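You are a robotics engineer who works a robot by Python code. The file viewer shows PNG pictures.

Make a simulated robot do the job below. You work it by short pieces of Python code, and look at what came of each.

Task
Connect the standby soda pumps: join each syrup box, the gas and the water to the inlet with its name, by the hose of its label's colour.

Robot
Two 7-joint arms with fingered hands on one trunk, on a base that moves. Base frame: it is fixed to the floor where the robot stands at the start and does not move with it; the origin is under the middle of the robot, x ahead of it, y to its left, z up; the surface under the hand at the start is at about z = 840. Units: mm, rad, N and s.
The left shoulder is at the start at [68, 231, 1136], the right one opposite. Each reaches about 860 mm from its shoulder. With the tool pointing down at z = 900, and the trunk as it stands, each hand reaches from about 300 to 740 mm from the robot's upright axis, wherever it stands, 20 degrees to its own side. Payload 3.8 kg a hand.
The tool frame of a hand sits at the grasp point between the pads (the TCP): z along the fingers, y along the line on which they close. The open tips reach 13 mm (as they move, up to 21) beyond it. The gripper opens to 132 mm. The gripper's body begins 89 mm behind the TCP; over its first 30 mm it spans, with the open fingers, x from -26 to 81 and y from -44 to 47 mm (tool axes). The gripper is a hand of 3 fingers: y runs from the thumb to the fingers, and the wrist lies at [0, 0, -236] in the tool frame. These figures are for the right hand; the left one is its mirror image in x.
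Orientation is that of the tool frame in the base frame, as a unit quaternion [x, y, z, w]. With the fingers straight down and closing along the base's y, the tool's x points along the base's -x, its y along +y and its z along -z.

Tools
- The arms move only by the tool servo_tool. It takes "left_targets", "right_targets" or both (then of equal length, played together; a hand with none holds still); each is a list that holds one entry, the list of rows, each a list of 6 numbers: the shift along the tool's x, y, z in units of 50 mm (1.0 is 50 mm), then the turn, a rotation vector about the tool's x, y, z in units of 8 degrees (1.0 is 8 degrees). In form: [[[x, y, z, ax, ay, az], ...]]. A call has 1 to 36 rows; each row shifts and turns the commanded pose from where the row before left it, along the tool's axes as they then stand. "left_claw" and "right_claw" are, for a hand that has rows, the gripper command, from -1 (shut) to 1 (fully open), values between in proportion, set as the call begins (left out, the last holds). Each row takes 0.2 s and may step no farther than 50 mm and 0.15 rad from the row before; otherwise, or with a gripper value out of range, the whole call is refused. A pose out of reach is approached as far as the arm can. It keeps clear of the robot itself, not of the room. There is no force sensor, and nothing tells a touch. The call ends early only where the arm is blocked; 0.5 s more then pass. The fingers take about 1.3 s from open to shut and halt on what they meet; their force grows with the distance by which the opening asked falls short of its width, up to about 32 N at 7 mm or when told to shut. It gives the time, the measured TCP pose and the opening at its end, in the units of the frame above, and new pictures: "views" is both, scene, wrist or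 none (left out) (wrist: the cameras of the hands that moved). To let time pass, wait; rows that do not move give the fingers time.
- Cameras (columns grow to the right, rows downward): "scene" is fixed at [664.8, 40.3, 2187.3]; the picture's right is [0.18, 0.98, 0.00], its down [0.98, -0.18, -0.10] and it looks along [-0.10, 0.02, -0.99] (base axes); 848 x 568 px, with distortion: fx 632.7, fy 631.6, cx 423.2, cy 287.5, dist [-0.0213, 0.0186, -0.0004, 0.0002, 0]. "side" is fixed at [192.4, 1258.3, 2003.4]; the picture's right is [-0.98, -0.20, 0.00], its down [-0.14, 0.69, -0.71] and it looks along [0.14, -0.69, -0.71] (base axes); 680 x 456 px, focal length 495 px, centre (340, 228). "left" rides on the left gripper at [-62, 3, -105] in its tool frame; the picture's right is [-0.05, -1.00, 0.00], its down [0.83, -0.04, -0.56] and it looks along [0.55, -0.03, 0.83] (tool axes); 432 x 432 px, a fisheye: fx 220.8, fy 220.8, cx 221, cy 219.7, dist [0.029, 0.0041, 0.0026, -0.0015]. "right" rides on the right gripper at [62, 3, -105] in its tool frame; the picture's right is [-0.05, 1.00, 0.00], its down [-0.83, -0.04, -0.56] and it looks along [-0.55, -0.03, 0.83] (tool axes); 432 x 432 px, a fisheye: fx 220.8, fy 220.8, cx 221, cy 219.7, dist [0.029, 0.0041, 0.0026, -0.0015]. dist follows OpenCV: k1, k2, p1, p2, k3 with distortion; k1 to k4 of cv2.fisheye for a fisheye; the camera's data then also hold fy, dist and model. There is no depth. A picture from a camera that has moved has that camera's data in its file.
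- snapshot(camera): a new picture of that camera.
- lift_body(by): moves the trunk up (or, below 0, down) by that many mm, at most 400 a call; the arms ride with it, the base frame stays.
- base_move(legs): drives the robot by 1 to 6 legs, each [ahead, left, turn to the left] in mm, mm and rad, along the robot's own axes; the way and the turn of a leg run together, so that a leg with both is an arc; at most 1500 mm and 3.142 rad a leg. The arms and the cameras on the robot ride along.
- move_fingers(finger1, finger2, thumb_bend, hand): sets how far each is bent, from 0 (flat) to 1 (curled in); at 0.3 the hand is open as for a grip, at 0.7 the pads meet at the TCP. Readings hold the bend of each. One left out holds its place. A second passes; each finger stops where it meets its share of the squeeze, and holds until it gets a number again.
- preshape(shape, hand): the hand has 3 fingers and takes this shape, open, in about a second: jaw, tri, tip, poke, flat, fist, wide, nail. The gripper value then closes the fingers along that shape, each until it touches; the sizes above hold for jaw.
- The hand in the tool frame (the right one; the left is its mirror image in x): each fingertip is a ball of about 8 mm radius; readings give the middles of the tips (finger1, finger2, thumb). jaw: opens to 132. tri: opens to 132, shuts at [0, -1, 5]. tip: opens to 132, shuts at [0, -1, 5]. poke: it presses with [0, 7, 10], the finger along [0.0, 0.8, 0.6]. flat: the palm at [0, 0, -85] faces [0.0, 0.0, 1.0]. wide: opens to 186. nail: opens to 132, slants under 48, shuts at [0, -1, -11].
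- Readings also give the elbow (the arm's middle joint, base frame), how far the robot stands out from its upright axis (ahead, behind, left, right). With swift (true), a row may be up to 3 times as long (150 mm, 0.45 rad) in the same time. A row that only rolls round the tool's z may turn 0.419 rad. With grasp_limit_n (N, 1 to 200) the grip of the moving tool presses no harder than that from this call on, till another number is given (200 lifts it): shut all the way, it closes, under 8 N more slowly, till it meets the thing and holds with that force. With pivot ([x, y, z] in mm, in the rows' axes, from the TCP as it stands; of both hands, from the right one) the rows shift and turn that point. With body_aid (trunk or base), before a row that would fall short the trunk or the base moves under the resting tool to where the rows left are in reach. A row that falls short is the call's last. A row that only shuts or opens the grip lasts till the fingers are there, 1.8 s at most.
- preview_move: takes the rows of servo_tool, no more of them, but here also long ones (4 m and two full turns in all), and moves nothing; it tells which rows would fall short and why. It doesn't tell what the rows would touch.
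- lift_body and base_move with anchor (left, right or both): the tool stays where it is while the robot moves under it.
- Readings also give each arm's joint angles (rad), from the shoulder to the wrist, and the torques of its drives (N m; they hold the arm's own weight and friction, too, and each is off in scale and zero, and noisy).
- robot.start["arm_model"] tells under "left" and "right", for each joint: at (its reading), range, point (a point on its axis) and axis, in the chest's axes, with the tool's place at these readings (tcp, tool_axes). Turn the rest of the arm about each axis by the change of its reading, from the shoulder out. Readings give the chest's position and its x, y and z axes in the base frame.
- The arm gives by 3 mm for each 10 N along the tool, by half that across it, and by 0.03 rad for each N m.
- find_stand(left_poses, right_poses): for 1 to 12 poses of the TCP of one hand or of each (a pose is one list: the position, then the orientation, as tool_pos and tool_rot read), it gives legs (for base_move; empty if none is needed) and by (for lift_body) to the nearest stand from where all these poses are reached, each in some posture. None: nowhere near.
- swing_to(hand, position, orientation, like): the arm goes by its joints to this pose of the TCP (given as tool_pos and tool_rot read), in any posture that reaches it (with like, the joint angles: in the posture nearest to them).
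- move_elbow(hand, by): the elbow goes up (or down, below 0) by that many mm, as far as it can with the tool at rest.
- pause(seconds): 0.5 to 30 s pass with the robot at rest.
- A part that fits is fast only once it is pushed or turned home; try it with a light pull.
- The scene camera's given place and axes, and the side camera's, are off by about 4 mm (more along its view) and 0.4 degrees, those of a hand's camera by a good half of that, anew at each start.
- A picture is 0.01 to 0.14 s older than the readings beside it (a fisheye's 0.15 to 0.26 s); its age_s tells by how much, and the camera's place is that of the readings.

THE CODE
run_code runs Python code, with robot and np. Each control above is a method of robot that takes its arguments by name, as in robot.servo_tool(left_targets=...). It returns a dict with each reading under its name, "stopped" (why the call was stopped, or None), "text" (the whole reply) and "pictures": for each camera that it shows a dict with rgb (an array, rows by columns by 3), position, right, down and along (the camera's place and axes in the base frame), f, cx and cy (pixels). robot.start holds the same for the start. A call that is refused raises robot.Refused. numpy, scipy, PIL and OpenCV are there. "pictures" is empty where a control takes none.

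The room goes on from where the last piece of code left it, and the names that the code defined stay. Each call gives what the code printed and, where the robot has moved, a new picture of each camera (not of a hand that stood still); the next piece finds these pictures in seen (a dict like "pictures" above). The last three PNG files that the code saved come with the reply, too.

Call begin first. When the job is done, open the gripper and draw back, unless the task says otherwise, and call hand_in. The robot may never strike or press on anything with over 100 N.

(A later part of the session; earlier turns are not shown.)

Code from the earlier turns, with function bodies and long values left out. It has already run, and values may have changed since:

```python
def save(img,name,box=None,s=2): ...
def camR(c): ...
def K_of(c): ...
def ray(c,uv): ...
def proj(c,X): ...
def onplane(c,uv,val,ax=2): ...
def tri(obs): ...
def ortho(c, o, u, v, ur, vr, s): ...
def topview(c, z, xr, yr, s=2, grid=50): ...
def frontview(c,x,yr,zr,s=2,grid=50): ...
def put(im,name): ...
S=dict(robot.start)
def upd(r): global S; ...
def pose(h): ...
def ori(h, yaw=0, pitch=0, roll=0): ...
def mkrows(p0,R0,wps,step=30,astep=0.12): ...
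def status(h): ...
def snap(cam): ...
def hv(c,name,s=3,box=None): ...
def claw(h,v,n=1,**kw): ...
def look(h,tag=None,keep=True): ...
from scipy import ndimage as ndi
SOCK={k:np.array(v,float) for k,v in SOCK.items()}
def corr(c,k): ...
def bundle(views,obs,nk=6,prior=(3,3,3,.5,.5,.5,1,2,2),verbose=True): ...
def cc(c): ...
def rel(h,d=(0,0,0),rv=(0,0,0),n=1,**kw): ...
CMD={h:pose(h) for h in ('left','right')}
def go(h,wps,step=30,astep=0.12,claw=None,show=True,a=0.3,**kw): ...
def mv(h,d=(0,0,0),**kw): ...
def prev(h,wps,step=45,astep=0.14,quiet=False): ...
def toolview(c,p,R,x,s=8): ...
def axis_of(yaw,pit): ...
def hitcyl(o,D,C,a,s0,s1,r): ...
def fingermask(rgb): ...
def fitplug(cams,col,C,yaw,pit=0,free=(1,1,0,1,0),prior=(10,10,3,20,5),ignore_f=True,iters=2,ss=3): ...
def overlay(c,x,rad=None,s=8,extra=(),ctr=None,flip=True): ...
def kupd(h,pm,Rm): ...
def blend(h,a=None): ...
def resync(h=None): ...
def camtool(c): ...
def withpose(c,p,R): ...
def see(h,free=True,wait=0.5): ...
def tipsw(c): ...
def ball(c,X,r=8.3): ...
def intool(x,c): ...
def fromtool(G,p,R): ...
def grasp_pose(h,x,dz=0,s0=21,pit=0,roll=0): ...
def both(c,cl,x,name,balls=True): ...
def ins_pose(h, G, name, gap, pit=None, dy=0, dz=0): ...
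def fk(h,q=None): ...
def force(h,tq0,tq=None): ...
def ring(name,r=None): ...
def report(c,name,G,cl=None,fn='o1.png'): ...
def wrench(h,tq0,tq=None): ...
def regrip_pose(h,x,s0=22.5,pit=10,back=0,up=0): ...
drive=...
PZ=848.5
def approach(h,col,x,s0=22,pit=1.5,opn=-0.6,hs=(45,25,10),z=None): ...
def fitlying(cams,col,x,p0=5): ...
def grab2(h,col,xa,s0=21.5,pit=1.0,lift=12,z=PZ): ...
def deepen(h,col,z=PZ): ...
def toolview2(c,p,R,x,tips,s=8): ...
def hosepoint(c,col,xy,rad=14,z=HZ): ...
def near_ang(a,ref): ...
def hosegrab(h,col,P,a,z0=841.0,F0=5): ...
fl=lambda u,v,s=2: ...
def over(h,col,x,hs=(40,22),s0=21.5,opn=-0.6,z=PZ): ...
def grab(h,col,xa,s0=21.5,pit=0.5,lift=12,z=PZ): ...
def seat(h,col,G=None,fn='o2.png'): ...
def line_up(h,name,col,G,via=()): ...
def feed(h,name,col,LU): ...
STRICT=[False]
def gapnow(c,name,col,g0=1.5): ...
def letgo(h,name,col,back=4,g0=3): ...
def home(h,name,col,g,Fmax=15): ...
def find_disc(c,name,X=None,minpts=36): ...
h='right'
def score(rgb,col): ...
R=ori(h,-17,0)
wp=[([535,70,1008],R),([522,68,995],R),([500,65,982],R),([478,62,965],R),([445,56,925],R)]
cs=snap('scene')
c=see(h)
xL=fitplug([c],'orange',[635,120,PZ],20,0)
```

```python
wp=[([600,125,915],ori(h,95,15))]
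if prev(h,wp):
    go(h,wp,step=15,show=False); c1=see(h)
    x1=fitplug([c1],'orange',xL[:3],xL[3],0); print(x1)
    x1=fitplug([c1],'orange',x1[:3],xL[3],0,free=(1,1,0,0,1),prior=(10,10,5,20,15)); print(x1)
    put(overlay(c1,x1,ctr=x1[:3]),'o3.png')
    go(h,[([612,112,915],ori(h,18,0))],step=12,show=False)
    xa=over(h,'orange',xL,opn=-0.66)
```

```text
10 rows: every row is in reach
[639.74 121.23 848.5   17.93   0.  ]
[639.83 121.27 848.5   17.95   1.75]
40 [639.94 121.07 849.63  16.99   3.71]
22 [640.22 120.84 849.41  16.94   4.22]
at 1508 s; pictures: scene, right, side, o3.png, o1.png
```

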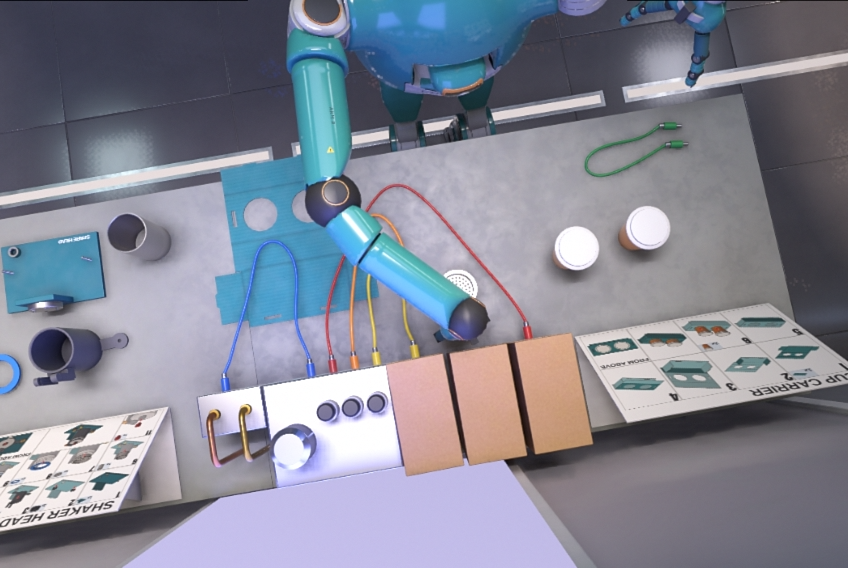

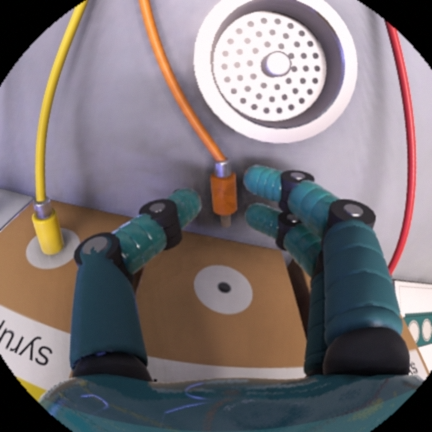

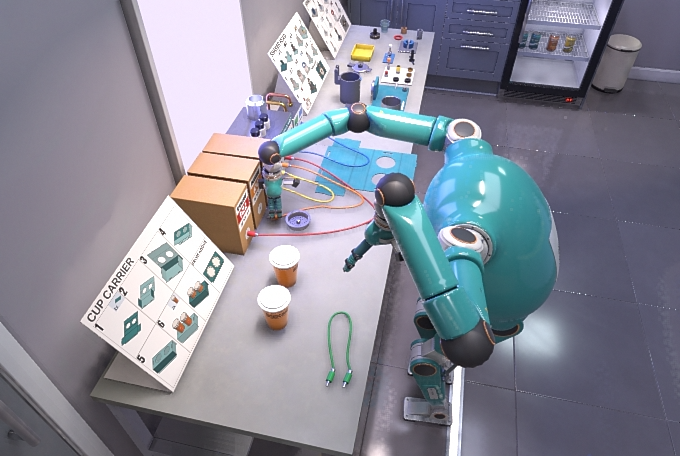

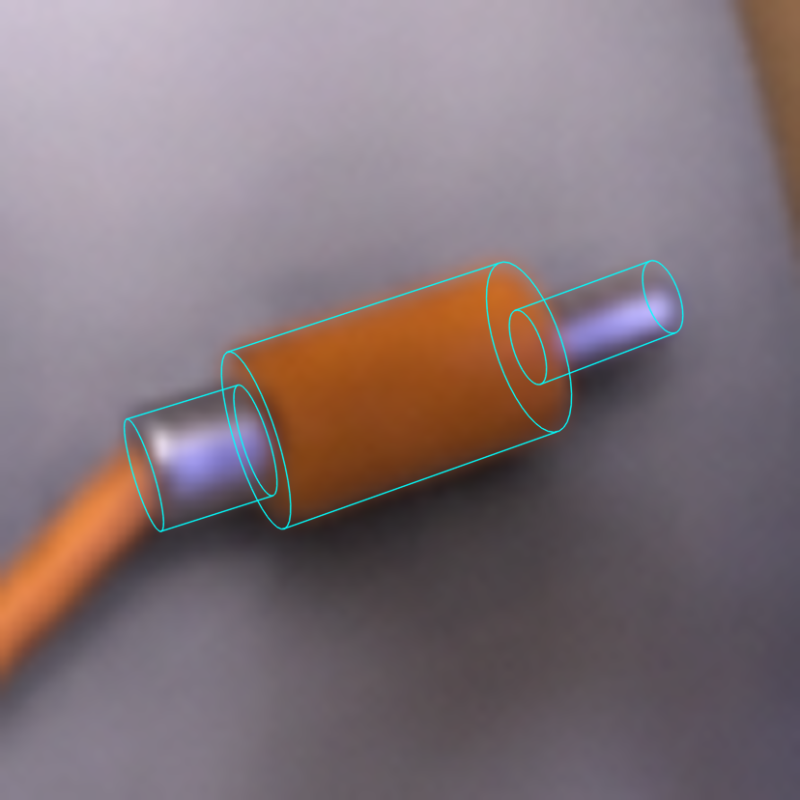

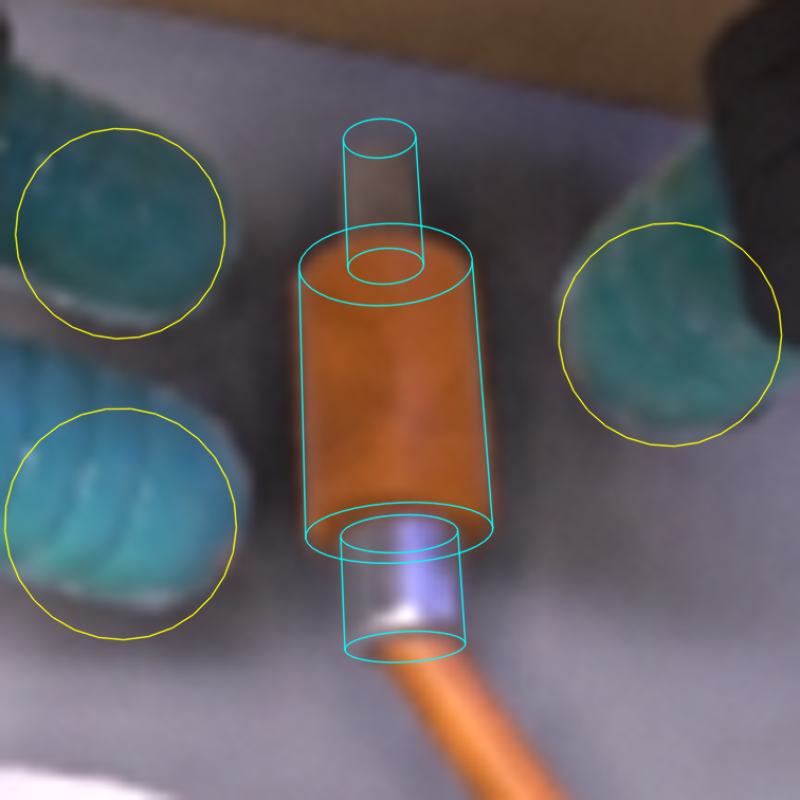

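```python
G=grab(h,'orange',xa)
G0=G
_score2=score
def score(rgb,col):
    if col=='orange' and STRICT[0]:
        f=rgb.astype(float); m=f.max(2)+20; R,Gc,B=f[...,0],f[...,1],f[...,2]
        return np.clip(((R-Gc)/m-0.25)/0.12,0,1)
    return _score2(rgb,col)
if abs(S[h+'_fingertips'][2][1])>11:
    p,R=CMD[h]
    STRICT[0]=True
    LU=line_up(h,'bJUICE','orange',G,via=[([p[0]-8,p[1],897],R)])
    STRICT[0]=False
    print(LU[:3])
```

```text
down -1 F [-0.09 -0.22 -3.02] z 854.4
right w 11.6 bend [0.68, 0.67, 0.66] tips [[12.6, 11.2, 3.8], [-12.0, 12.9, 4.6], [-0.1, -14.9, 4.3]]
right w 11.4 bend [0.69, 0.67, 0.66] tips [[11.7, 11.0, 5.2], [-12.0, 12.9, 4.6], [-0.1, -14.9, 4.3]]
seat [-9.56 -1.68  6.21] yaw in hand 3.8 pitch used/free 1.1 2.6 tips y [ 11.   12.9 -14.9]
seat [-9.46 -1.65  6.21] yaw in hand 0.3 pitch used/free 0.6 -4.5 tips y [ 11.   12.9 -14.9]
24 [0.   0.59 1.82] 19.4
19 [0.   0.39 1.58] 19.3
14 [0.   0.46 1.7 ] 19.2
((array([-9.46, -1.65,  6.21]), array([-1.  , -0.01, -0.01])), np.float64(0.5255583750391167), np.float64(0.6415254413903995))
at 1525 s; pictures: scene, right, side, o2.png, o1.png
```

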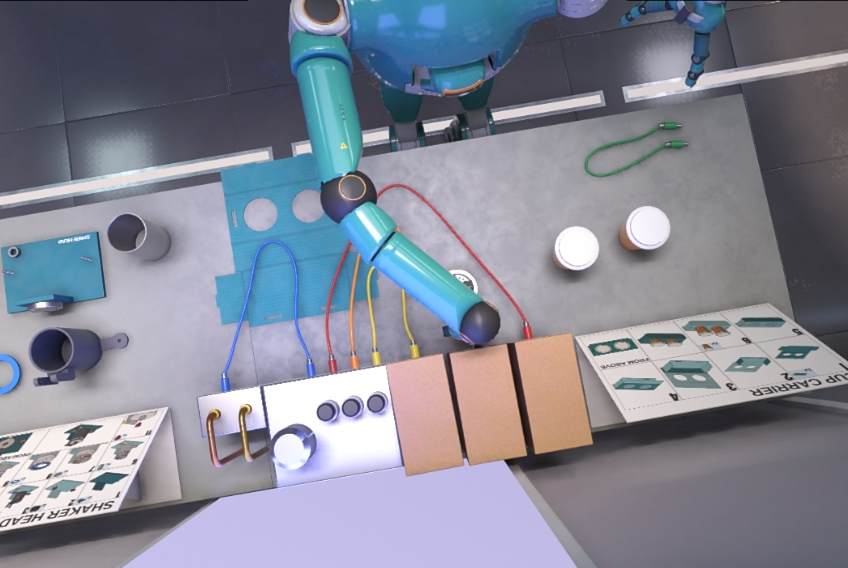

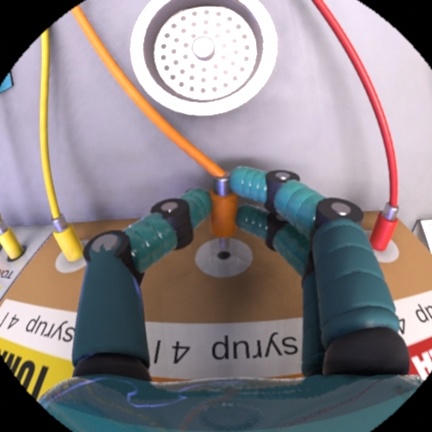

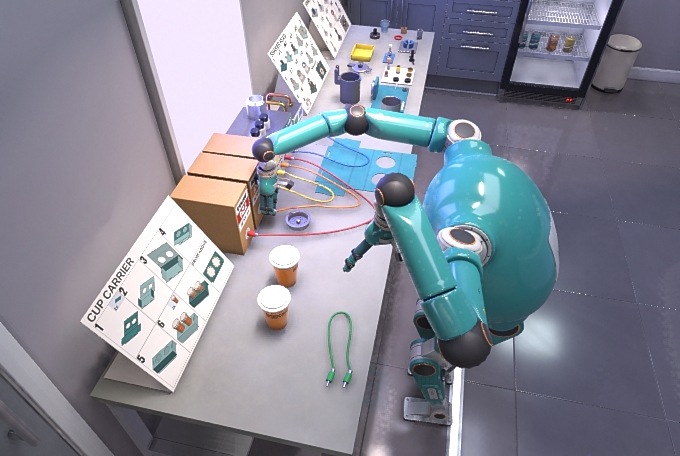

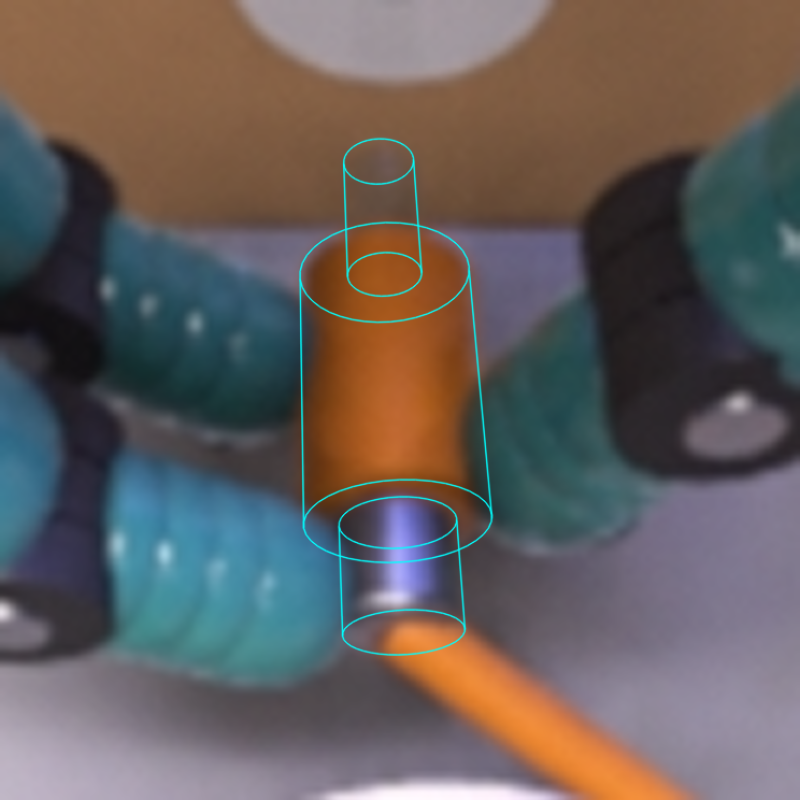

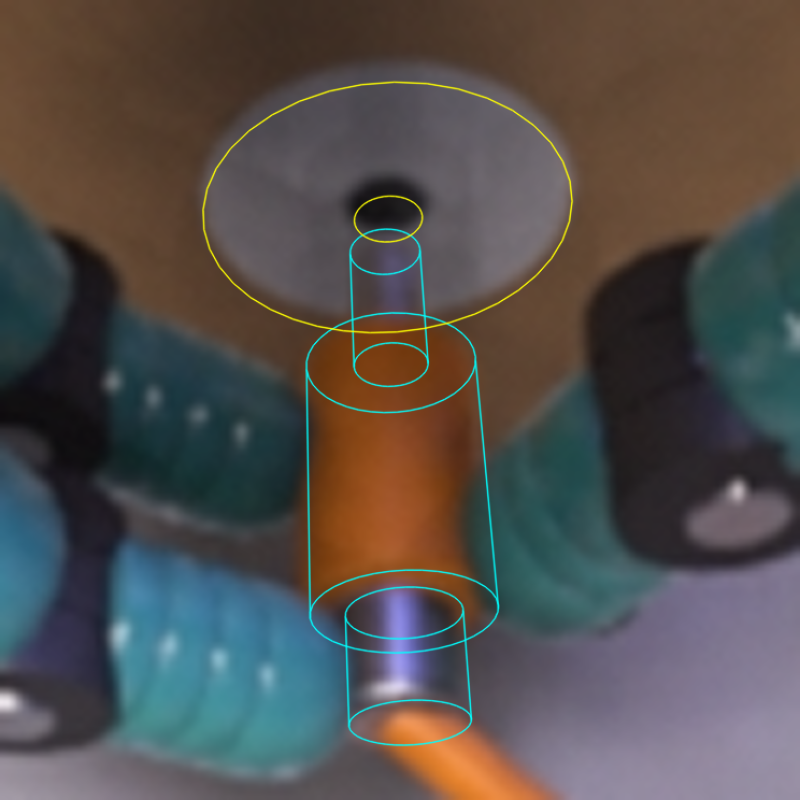

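```python
G=(np.array([-9.5,-1.6,6.2]),np.array([-1,-0.055,-0.01])/np.hypot(1,0.055))
dy,dz=0.5,1.2
go(h,[ins_pose(h,G,'bJUICE',5,pit=0,dy=dy,dz=dz)],step=3,a=0,show=False); c=see(h); report(c,'bJUICE',G)
import shutil; shutil.copy('o1.png','o3.png')
LU=(G,dy,dz,c['tq'])
r=feed(h,'bJUICE','orange',LU)
print(r)
if r: g=letgo(h,'bJUICE','orange',g0=4)
```

```text
2 F [ 0.09 -0.03 -0.83] dev [-0.14 -0.09  0.95]
0 F [ 0.32 -0.04 -0.42] dev [ 0.49 -0.06  1.12]
-2 F [ 0.24 -0.2  -0.46] dev [-0.74 -0.74  0.56]
-4 F [ 3.28 -0.04 -0.57] dev [-0.39  0.76  0.42]
-6 F [ 6.98 -0.82  0.02] dev [-1.98  0.21  0.16]
-8 F [ 9.49 -1.01  0.74] dev [-4.34  1.06  0.45]
-10 F [10.86 -0.87  1.42] dev [-4.71  0.6   0.37]
(-10, 3.5, array([10.86, -0.87,  1.42]))
right w 25.0 bend [0.63, 0.63, 0.62] tips [[12.1, 20.5, 5.1], [-11.8, 20.1, 4.9], [0.1, -21.2, 3.3]]
gap (-1.6, True) [669.91 131.15 892.58  -2.24   0.  ] [0.   0.64 1.58]
at 1538 s; pictures: scene, right, side, o3.png, o1.png
```

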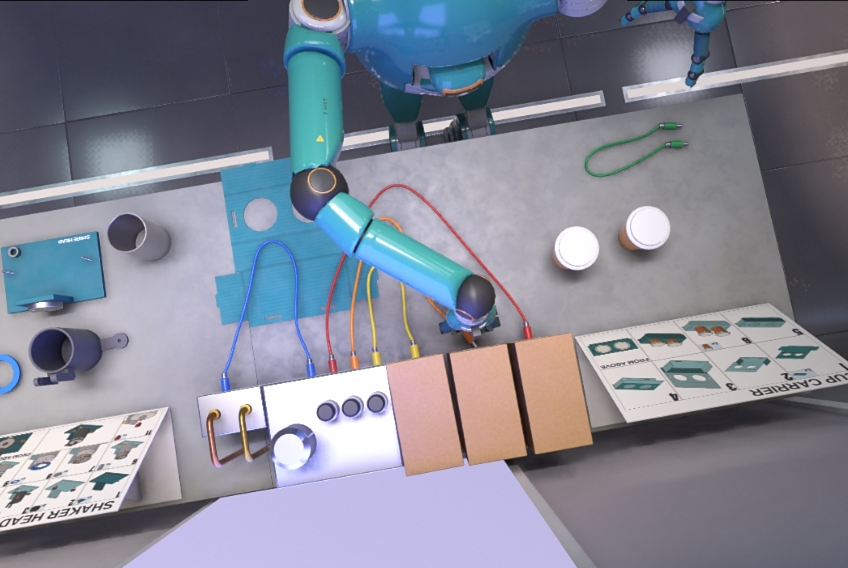

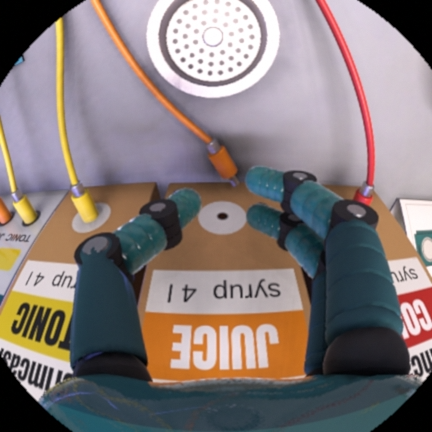

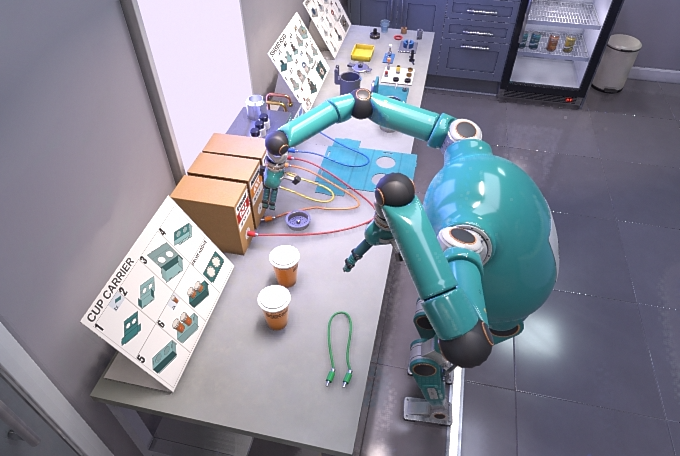

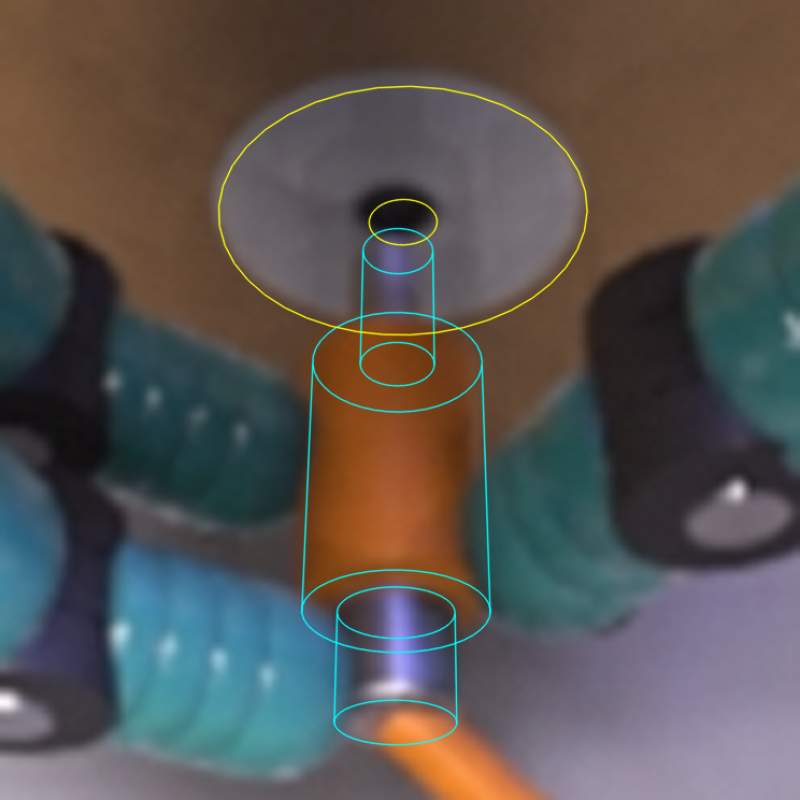

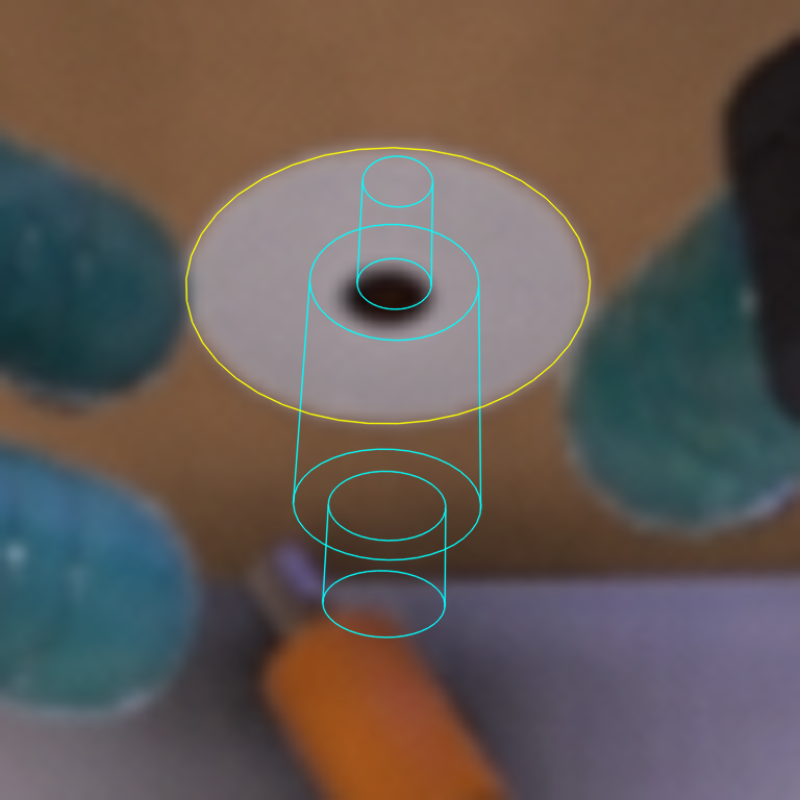

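```python
def holeuv(c,X):
    uv=proj(c,X); r=int(c['f']*9/np.linalg.norm(X-c['position']))+2
    u0,v0=int(round(uv[0]))-r,int(round(uv[1]))-r
    sub=c['rgb'][v0:v0+2*r+1,u0:u0+2*r+1].astype(float).mean(2)
    bg=np.percentile(sub,70); lo=sub.min(); w=np.clip((bg-sub)/(bg-lo)-0.3,0,None)
    lab,n=ndi.label(w>0); k=lab[r,r] or lab.ravel()[np.argmax(w)]; w=w*(lab==k)
    yy,xx=np.mgrid[:2*r+1,:2*r+1]
    return np.array([u0+(w*xx).sum()/w.sum(),v0+(w*yy).sum()/w.sum()])
X0=SOCK['bJUICE']; views=[]
for pos,yaw,pit in [((640,131,925),0,10),((635,131,900),0,25),((625,131,885),0,40),((630,105,910),30,20),((630,155,910),-30,20),((630,131,950),0,0)]:
    wp=[(list(pos),ori(h,yaw,pit))]
    if prev(h,wp,quiet=True):
        go(h,wp,step=12,claw=-0.5,show=False); c=see(h); uv=holeuv(c,X0); views.append((c,uv)); o=find_disc(c,'bJUICE',minpts=20)
        print(pos,uv,uv-proj(c,X0),None if o is None else o[1]-X0)
X,res=tri(views); print(X,X-X0,res)
```

```text
(640, 131, 925) [226.72 217.28] [1.58 1.13] [0.   1.08 1.51]
(635, 131, 900) [226.11 228.32] [ 0.83 -0.44] [ 0.    0.4  -0.38]
(625, 131, 885) [225.41 236.87] [0.33 0.87] [0.   0.11 0.73]
(630, 105, 910) [221.46 233.88] [-0.41  1.41] [ 0.   -0.58  1.56]
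(630, 155, 910) [232.26 231.45] [-0.17  0.67] [ 0.   -0.28  0.66]
(630, 131, 950) [224.98 221.03] [0.69 0.65] [0.   0.55 1.36]
[681.67 131.   891.47] [0.38 0.4  0.47] [array([-1. , -0.4]), array([-0.2,  1.2]), array([ 0.2, -0.2]), array([ 0.7, -0.6]), array([ 0.9, -0.1]), array([-0.2, -0. ])]
at 1549 s; pictures: scene, right, side
```

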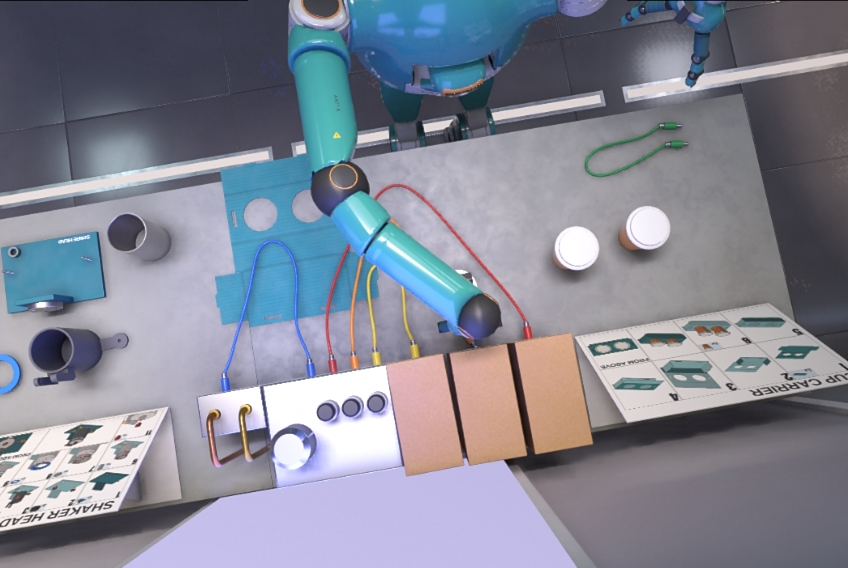

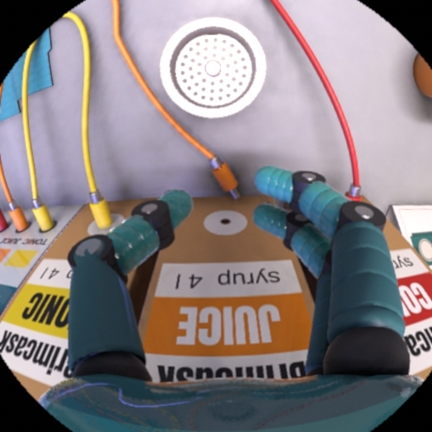

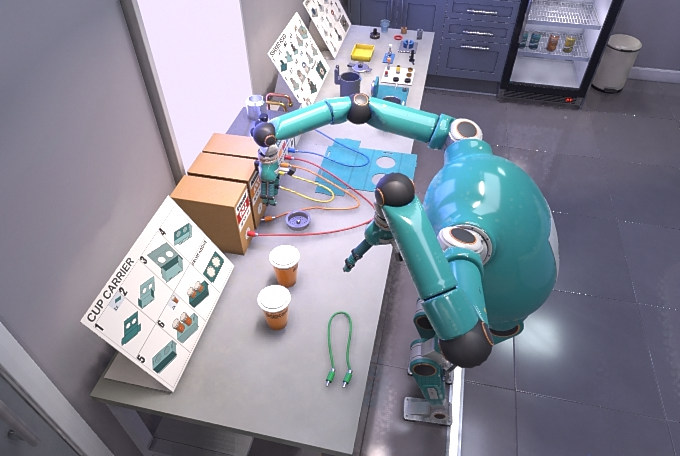

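```python
go(h,[([632,122,905],ori(h,10,5))],step=12,claw=-0.55,show=False); c=see(h)
STRICT[0]=False
xL=fitplug([c],'orange',[657,129,PZ],30,0); print(xL)
put(overlay(c,xL,extra=[ball(c,t) for t in tipsw(c)],ctr=xL[:3]),'o1.png')
put(topview(c,PZ,(560,690),(50,200),s=6,grid=10),'o2.png')
```

```text
[657.67 132.37 848.5   28.07   0.  ]
at 1551 s; pictures: scene, right, side, o1.png, o2.png
```

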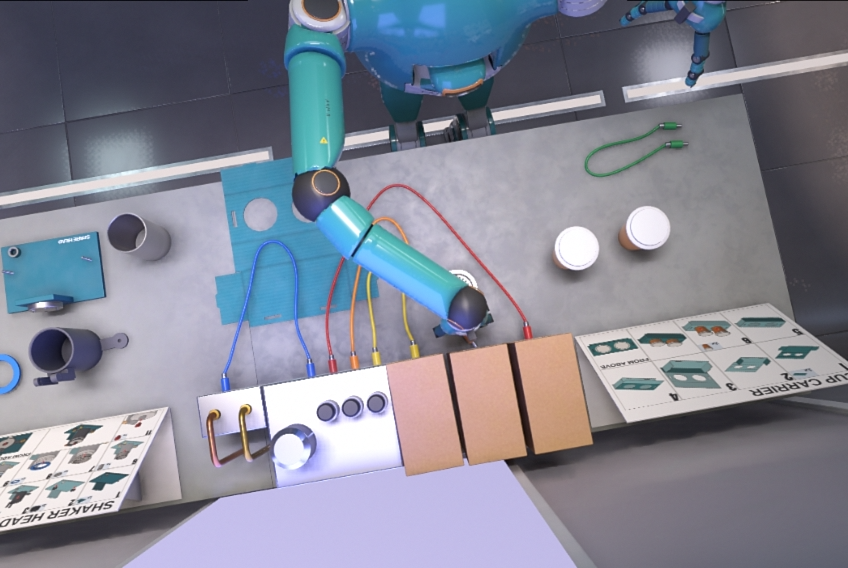

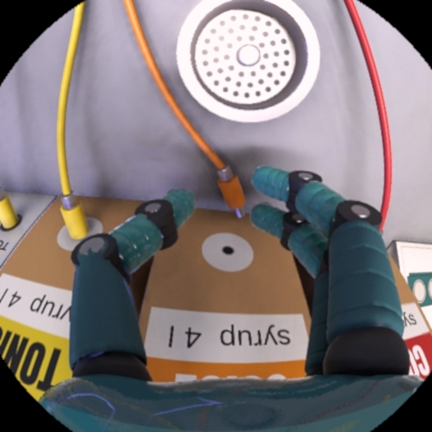

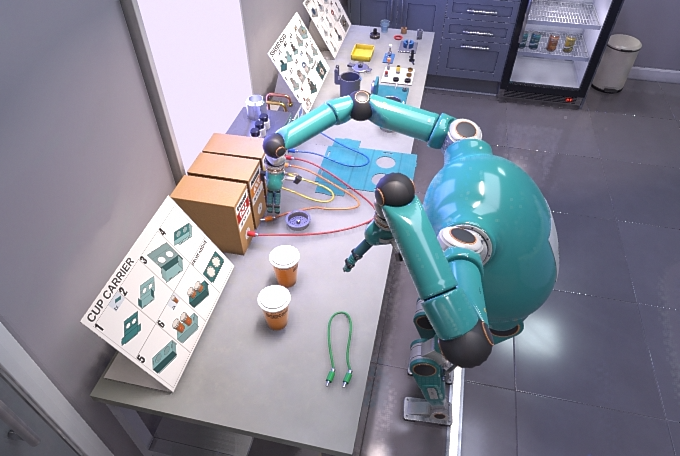

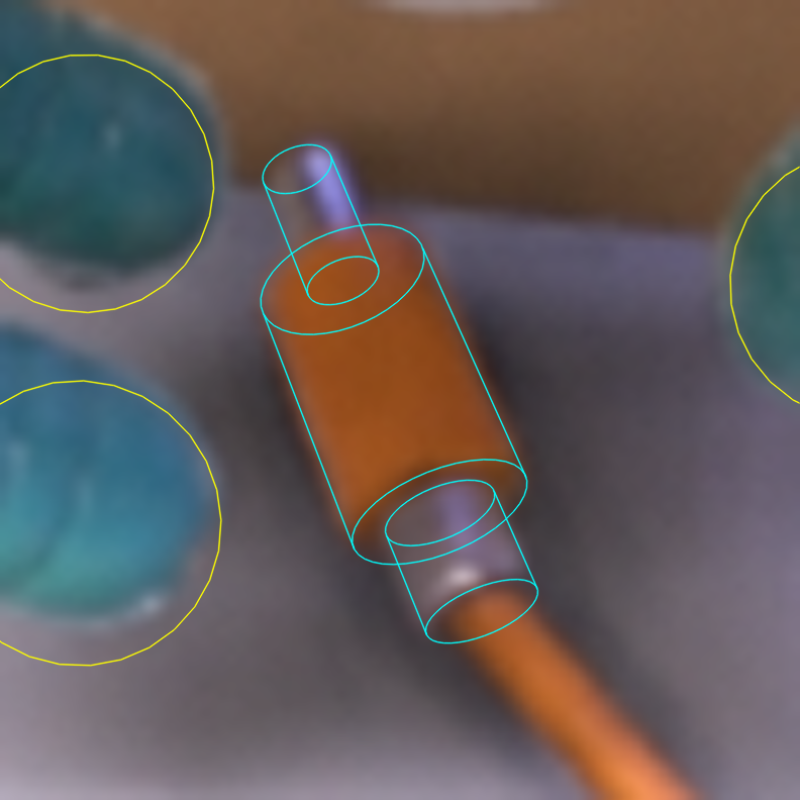

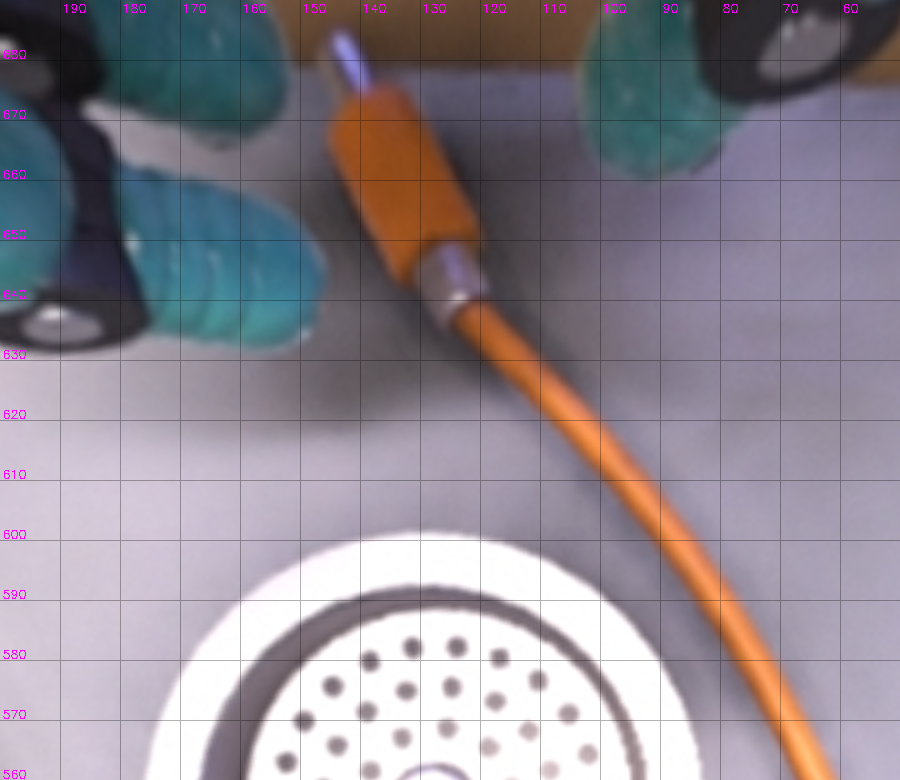

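```python
R=ori(h,14,6); Pg=np.array([648.5,127.8,0])
go(h,[(Pg+[-4,0,880],R)],step=8,show=False); c=see(h); tq=c['tq']
for z in (870,862,858,856,854.5,853):
    go(h,[(Pg+[0,0,z],R)],step=4,a=0,show=False); c=see(h,free=False); F=force(h,tq); print(z,F,c['tp'][0])
    if F[2]<-2.5 or F[0]>3: break
if z<=858:
    claw(h,-1,n=6,grasp_limit_n=5)
    p,_=CMD[h]
    go(h,[(p+[-6,-3,3],R),([630,117,p[2]+2],ori(h,16,3)),([629,116.5,p[2]+0.5],ori(h,16,3))],step=3,a=0,show=False)
    claw(h,-0.66,n=5)
    mv(h,(0,0,25),step=5,show=False)
c=see(h); xa=fitlying([c],'orange',[638,119,PZ,18,0]); print(xa)
put(overlay(c,xa,extra=[ball(c,t) for t in tipsw(c)],ctr=xa[:3]),'o1.png')
```

```text
870 [ 0.35 -0.22 -1.09] [648.25 127.27 870.46]
862 [-0.12 -0.04  0.07] [648.66 127.28 861.57]
858 [ 0.1  -0.27 -0.23] [649.06 126.7  857.4 ]
856 [-0.11 -0.52 -2.56] [648.26 127.73 856.9 ]
right w 11.6 bend [0.7, 0.65, 0.65] tips [[12.8, 7.8, 4.7], [-12.0, 15.8, 4.5], [0.4, -16.0, 3.7]]
right w 21.4 bend [0.63, 0.63, 0.64] tips [[11.9, 19.4, 4.9], [-11.8, 20.0, 6.0], [0.0, -19.5, 4.3]]
[639.79 118.49 849.49  27.07   4.53]
at 1565 s; pictures: scene, right, side, o1.png
```

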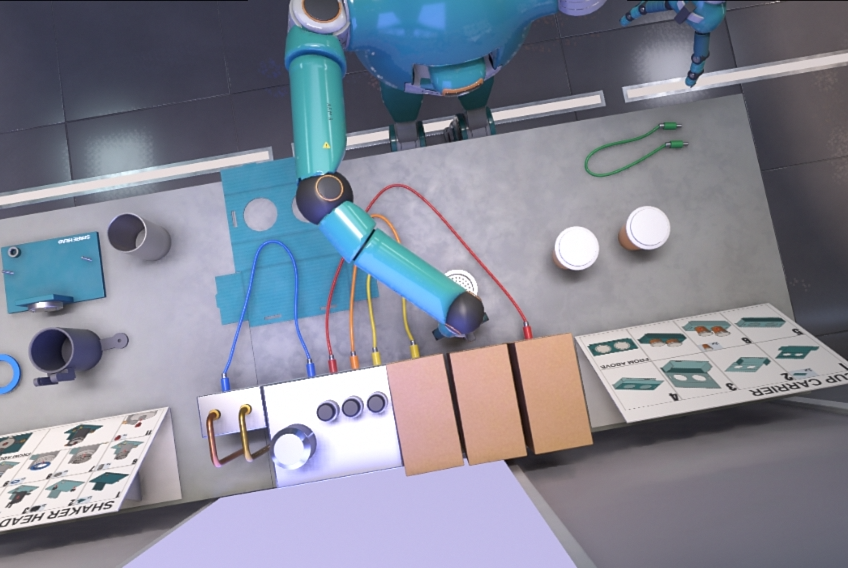

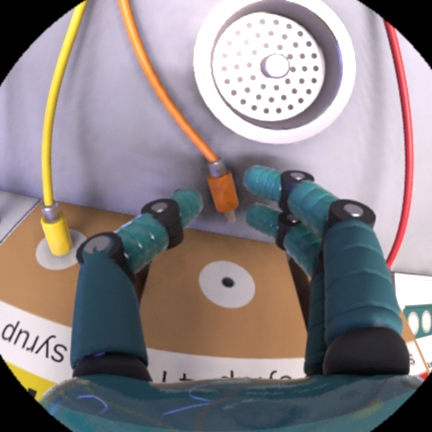

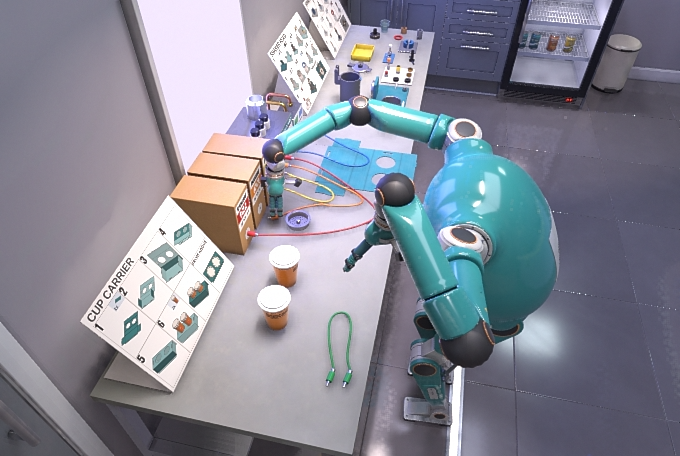

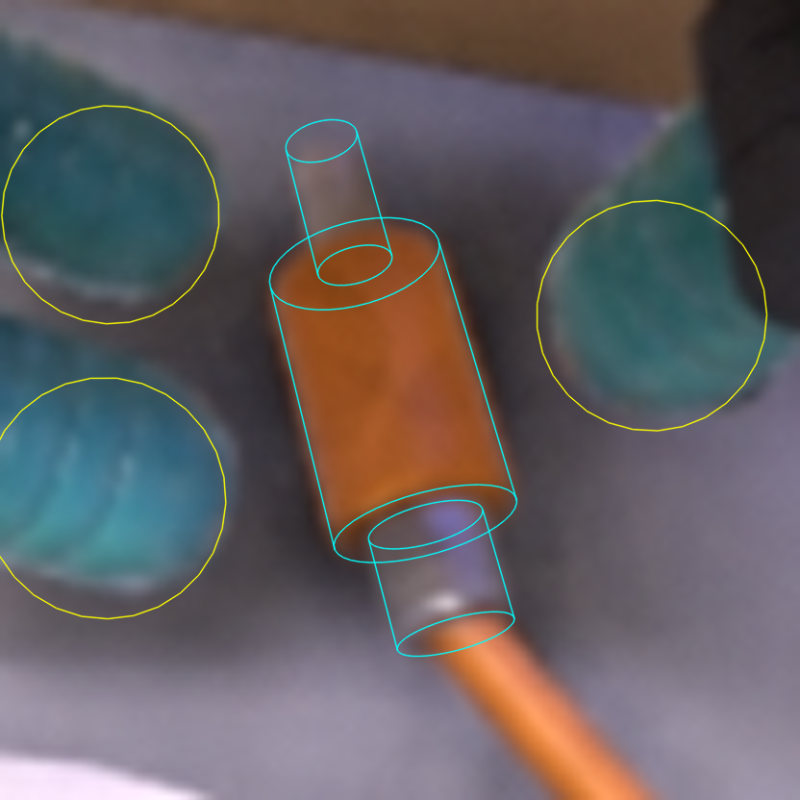

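```python
SOCK['bJUICE']=np.array([681.6,131.0,891.2])
xa=over(h,'orange',xa,hs=(22,),opn=-0.66)
G=grab(h,'orange',xa); shutil.copy('o2.png','o3.png')
def feed2(h,name,col,G,dy,dz,lim=6.0):
    go(h,[ins_pose(h,G,name,4,pit=0,dy=dy,dz=dz)],step=3,a=0,show=False); c=see(h); tq0=c['tq']
    for gap,pit in ((1,0.5),(-2,1.5),(-4,2),(-6,2.5),(-8,3),(-10,3.5),(-12,4),(-14,4.5),(-16,5)):
        go(h,[ins_pose(h,G,name,gap,pit=pit,dy=dy,dz=dz+0.2*pit)],step=2,a=0,show=False)
        c=see(h,free=False); F=force(h,tq0); print(gap,'F',F,'dev',c['tp'][0]-CMD[h][0])
        if gap>=-8 and np.linalg.norm(F)>lim:
            report(c,name,G); save(c['rgb'][::-1,::-1][140:240,160:260].copy(),'o2.png',s=8)
            go(h,[ins_pose(h,G,name,5,pit=0,dy=dy,dz=dz)],step=3,a=0,show=False); print('early force: backed off'); return None
        if F[0]>9.5: break
    report(c,name,G); save(c['rgb'][::-1,::-1][140:240,160:260].copy(),'o2.png',s=8)
    return gap,pit,F
if abs(S[h+'_fingertips'][2][1])>11:
    p,R=CMD[h]
    go(h,[([p[0]-8,p[1],897],R),ins_pose(h,G,'bJUICE',20,pit=0)],step=8,astep=0.07,show=False); c=see(h)
    go(h,[ins_pose(h,G,'bJUICE',5,pit=0,dz=-0.5)],step=3,show=False); c=see(h); report(c,'bJUICE',G)
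```

```text
22 [639.99 118.34 849.44  25.89   1.74]
down -2 F [ 0.32  1.27 -4.07] z 854.9
right w 11.0 bend [0.67, 0.67, 0.66] tips [[11.9, 12.2, 4.4], [-12.1, 14.6, 4.9], [0.5, -13.5, 4.6]]
right w 9.9 bend [0.68, 0.67, 0.67] tips [[11.9, 12.2, 4.4], [-12.0, 13.5, 6.7], [0.5, -13.5, 4.6]]
seat [-8.35 -0.7   6.2 ] yaw in hand 5.4 pitch used/free 1.1 2.6 tips y [ 12.2  12.9 -13.5]
at 1580 s; pictures: scene, right, side, o2.png, o3.png, o1.png
```

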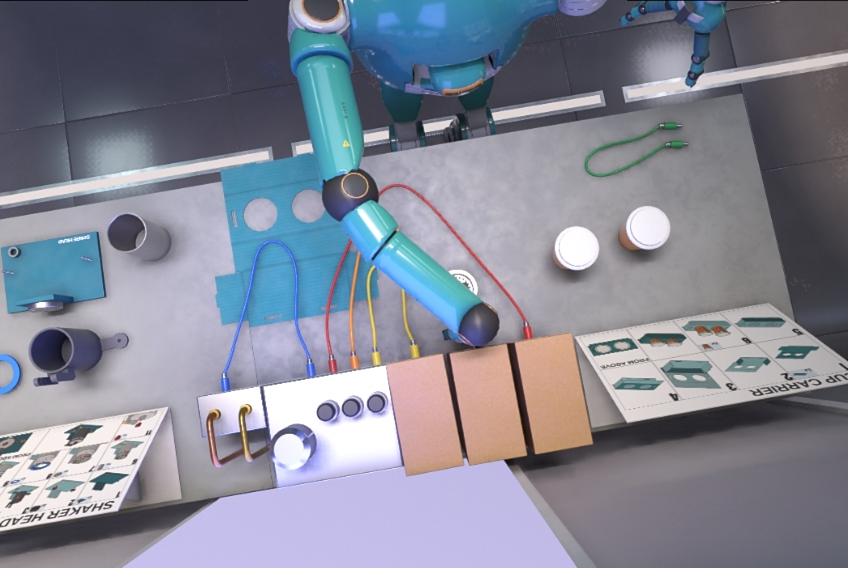

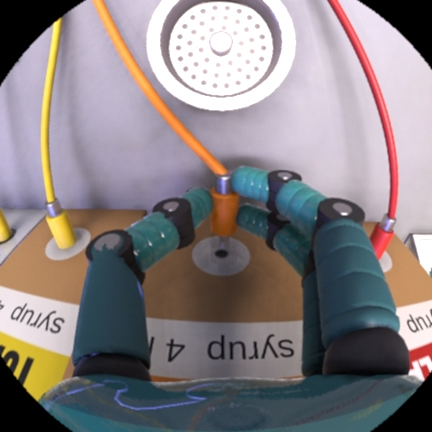

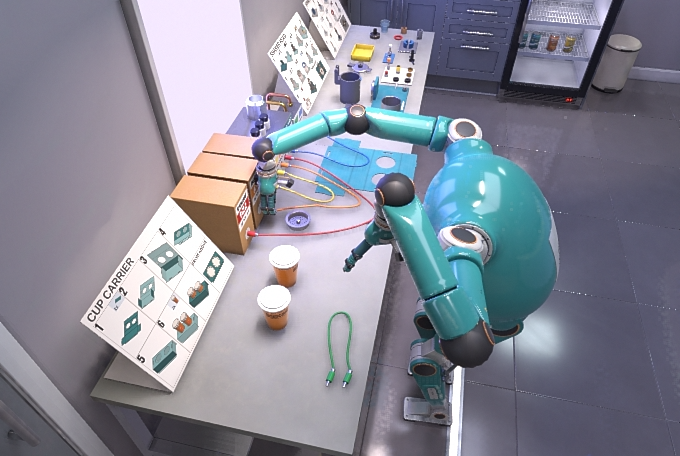

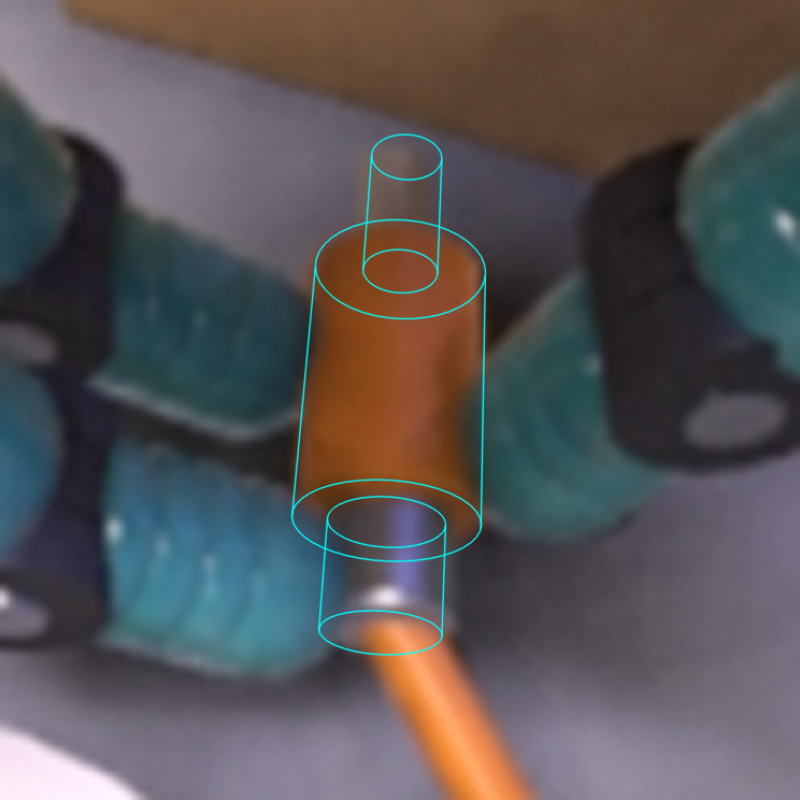

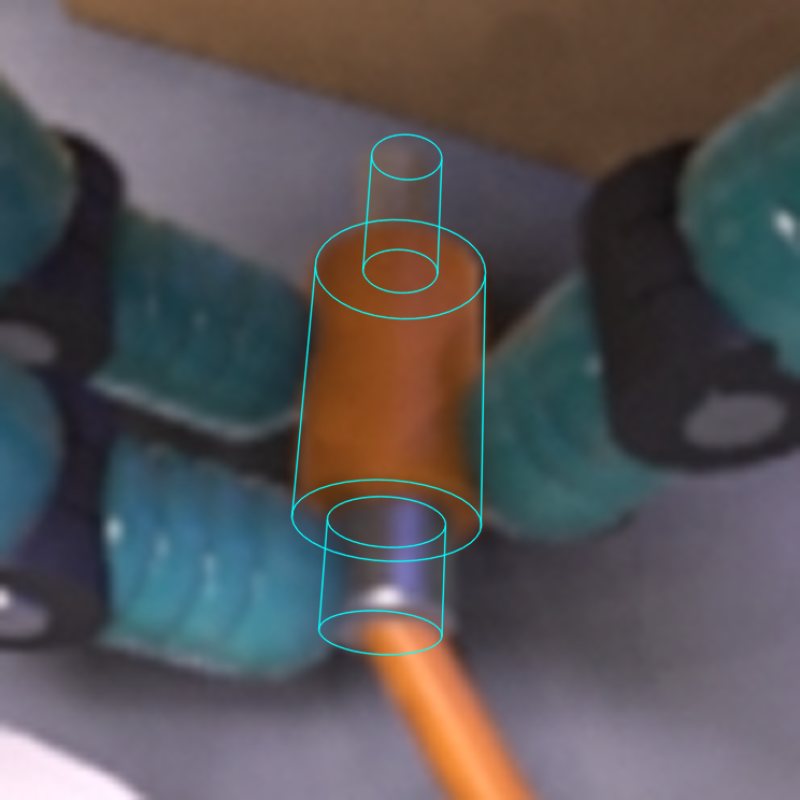

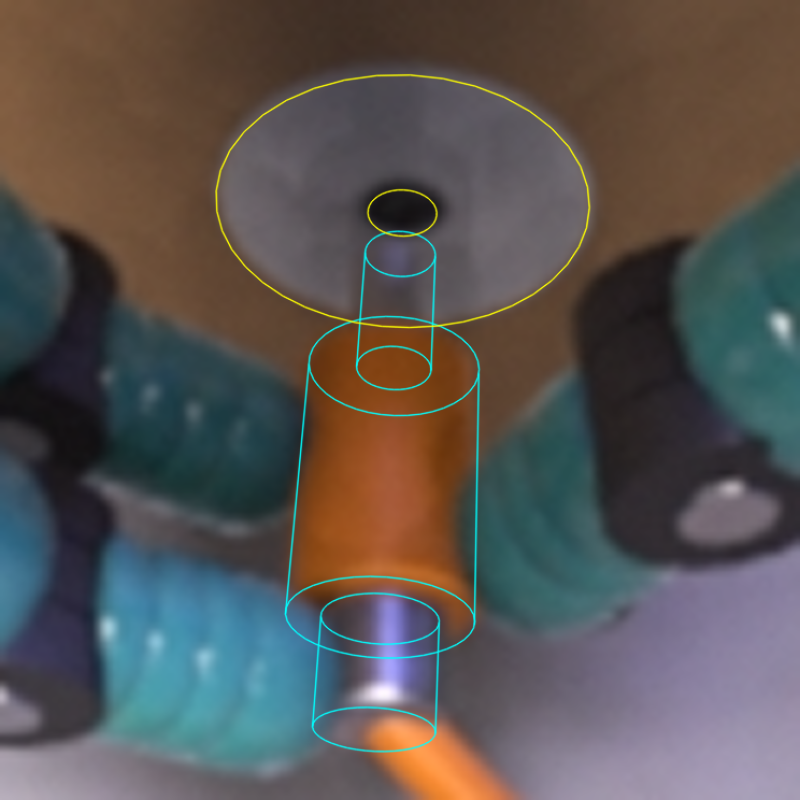

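```python
t=np.tan(np.radians(3.6))
G=(G[0],np.array([-1,-t,-0.01])/np.hypot(1,t))
r=feed2(h,'bJUICE','orange',G,-0.1,-0.2)
print(r)
```

```text
1 F [-0.09 -0.2   0.73] dev [ 0.31 -0.49 -0.56]
-2 F [ 0.16 -0.05 -0.76] dev [ 0.52  0.5  -0.67]
-4 F [ 0.6   0.09 -0.41] dev [ 0.26 -0.12 -0.94]
-6 F [ 2.68 -0.6  -0.14] dev [-0.56  0.18 -1.28]
-8 F [ 3.76 -0.28 -0.04] dev [-1.92  0.47 -1.25]
-10 F [ 3.19 -0.37  0.02] dev [-1.07  0.47 -0.04]
-12 F [ 4.23 -0.47 -0.98] dev [-2.95 -0.11 -1.01]
-14 F [ 8.95 -0.52 -0.47] dev [-3.91  0.91 -0.57]
-16 F [10.81 -1.34  0.  ] dev [-5.67  0.17 -1.01]
(-16, 5, array([10.81, -1.34,  0.  ]))
at 1590 s; pictures: scene, right, side, o1.png, o2.png
```

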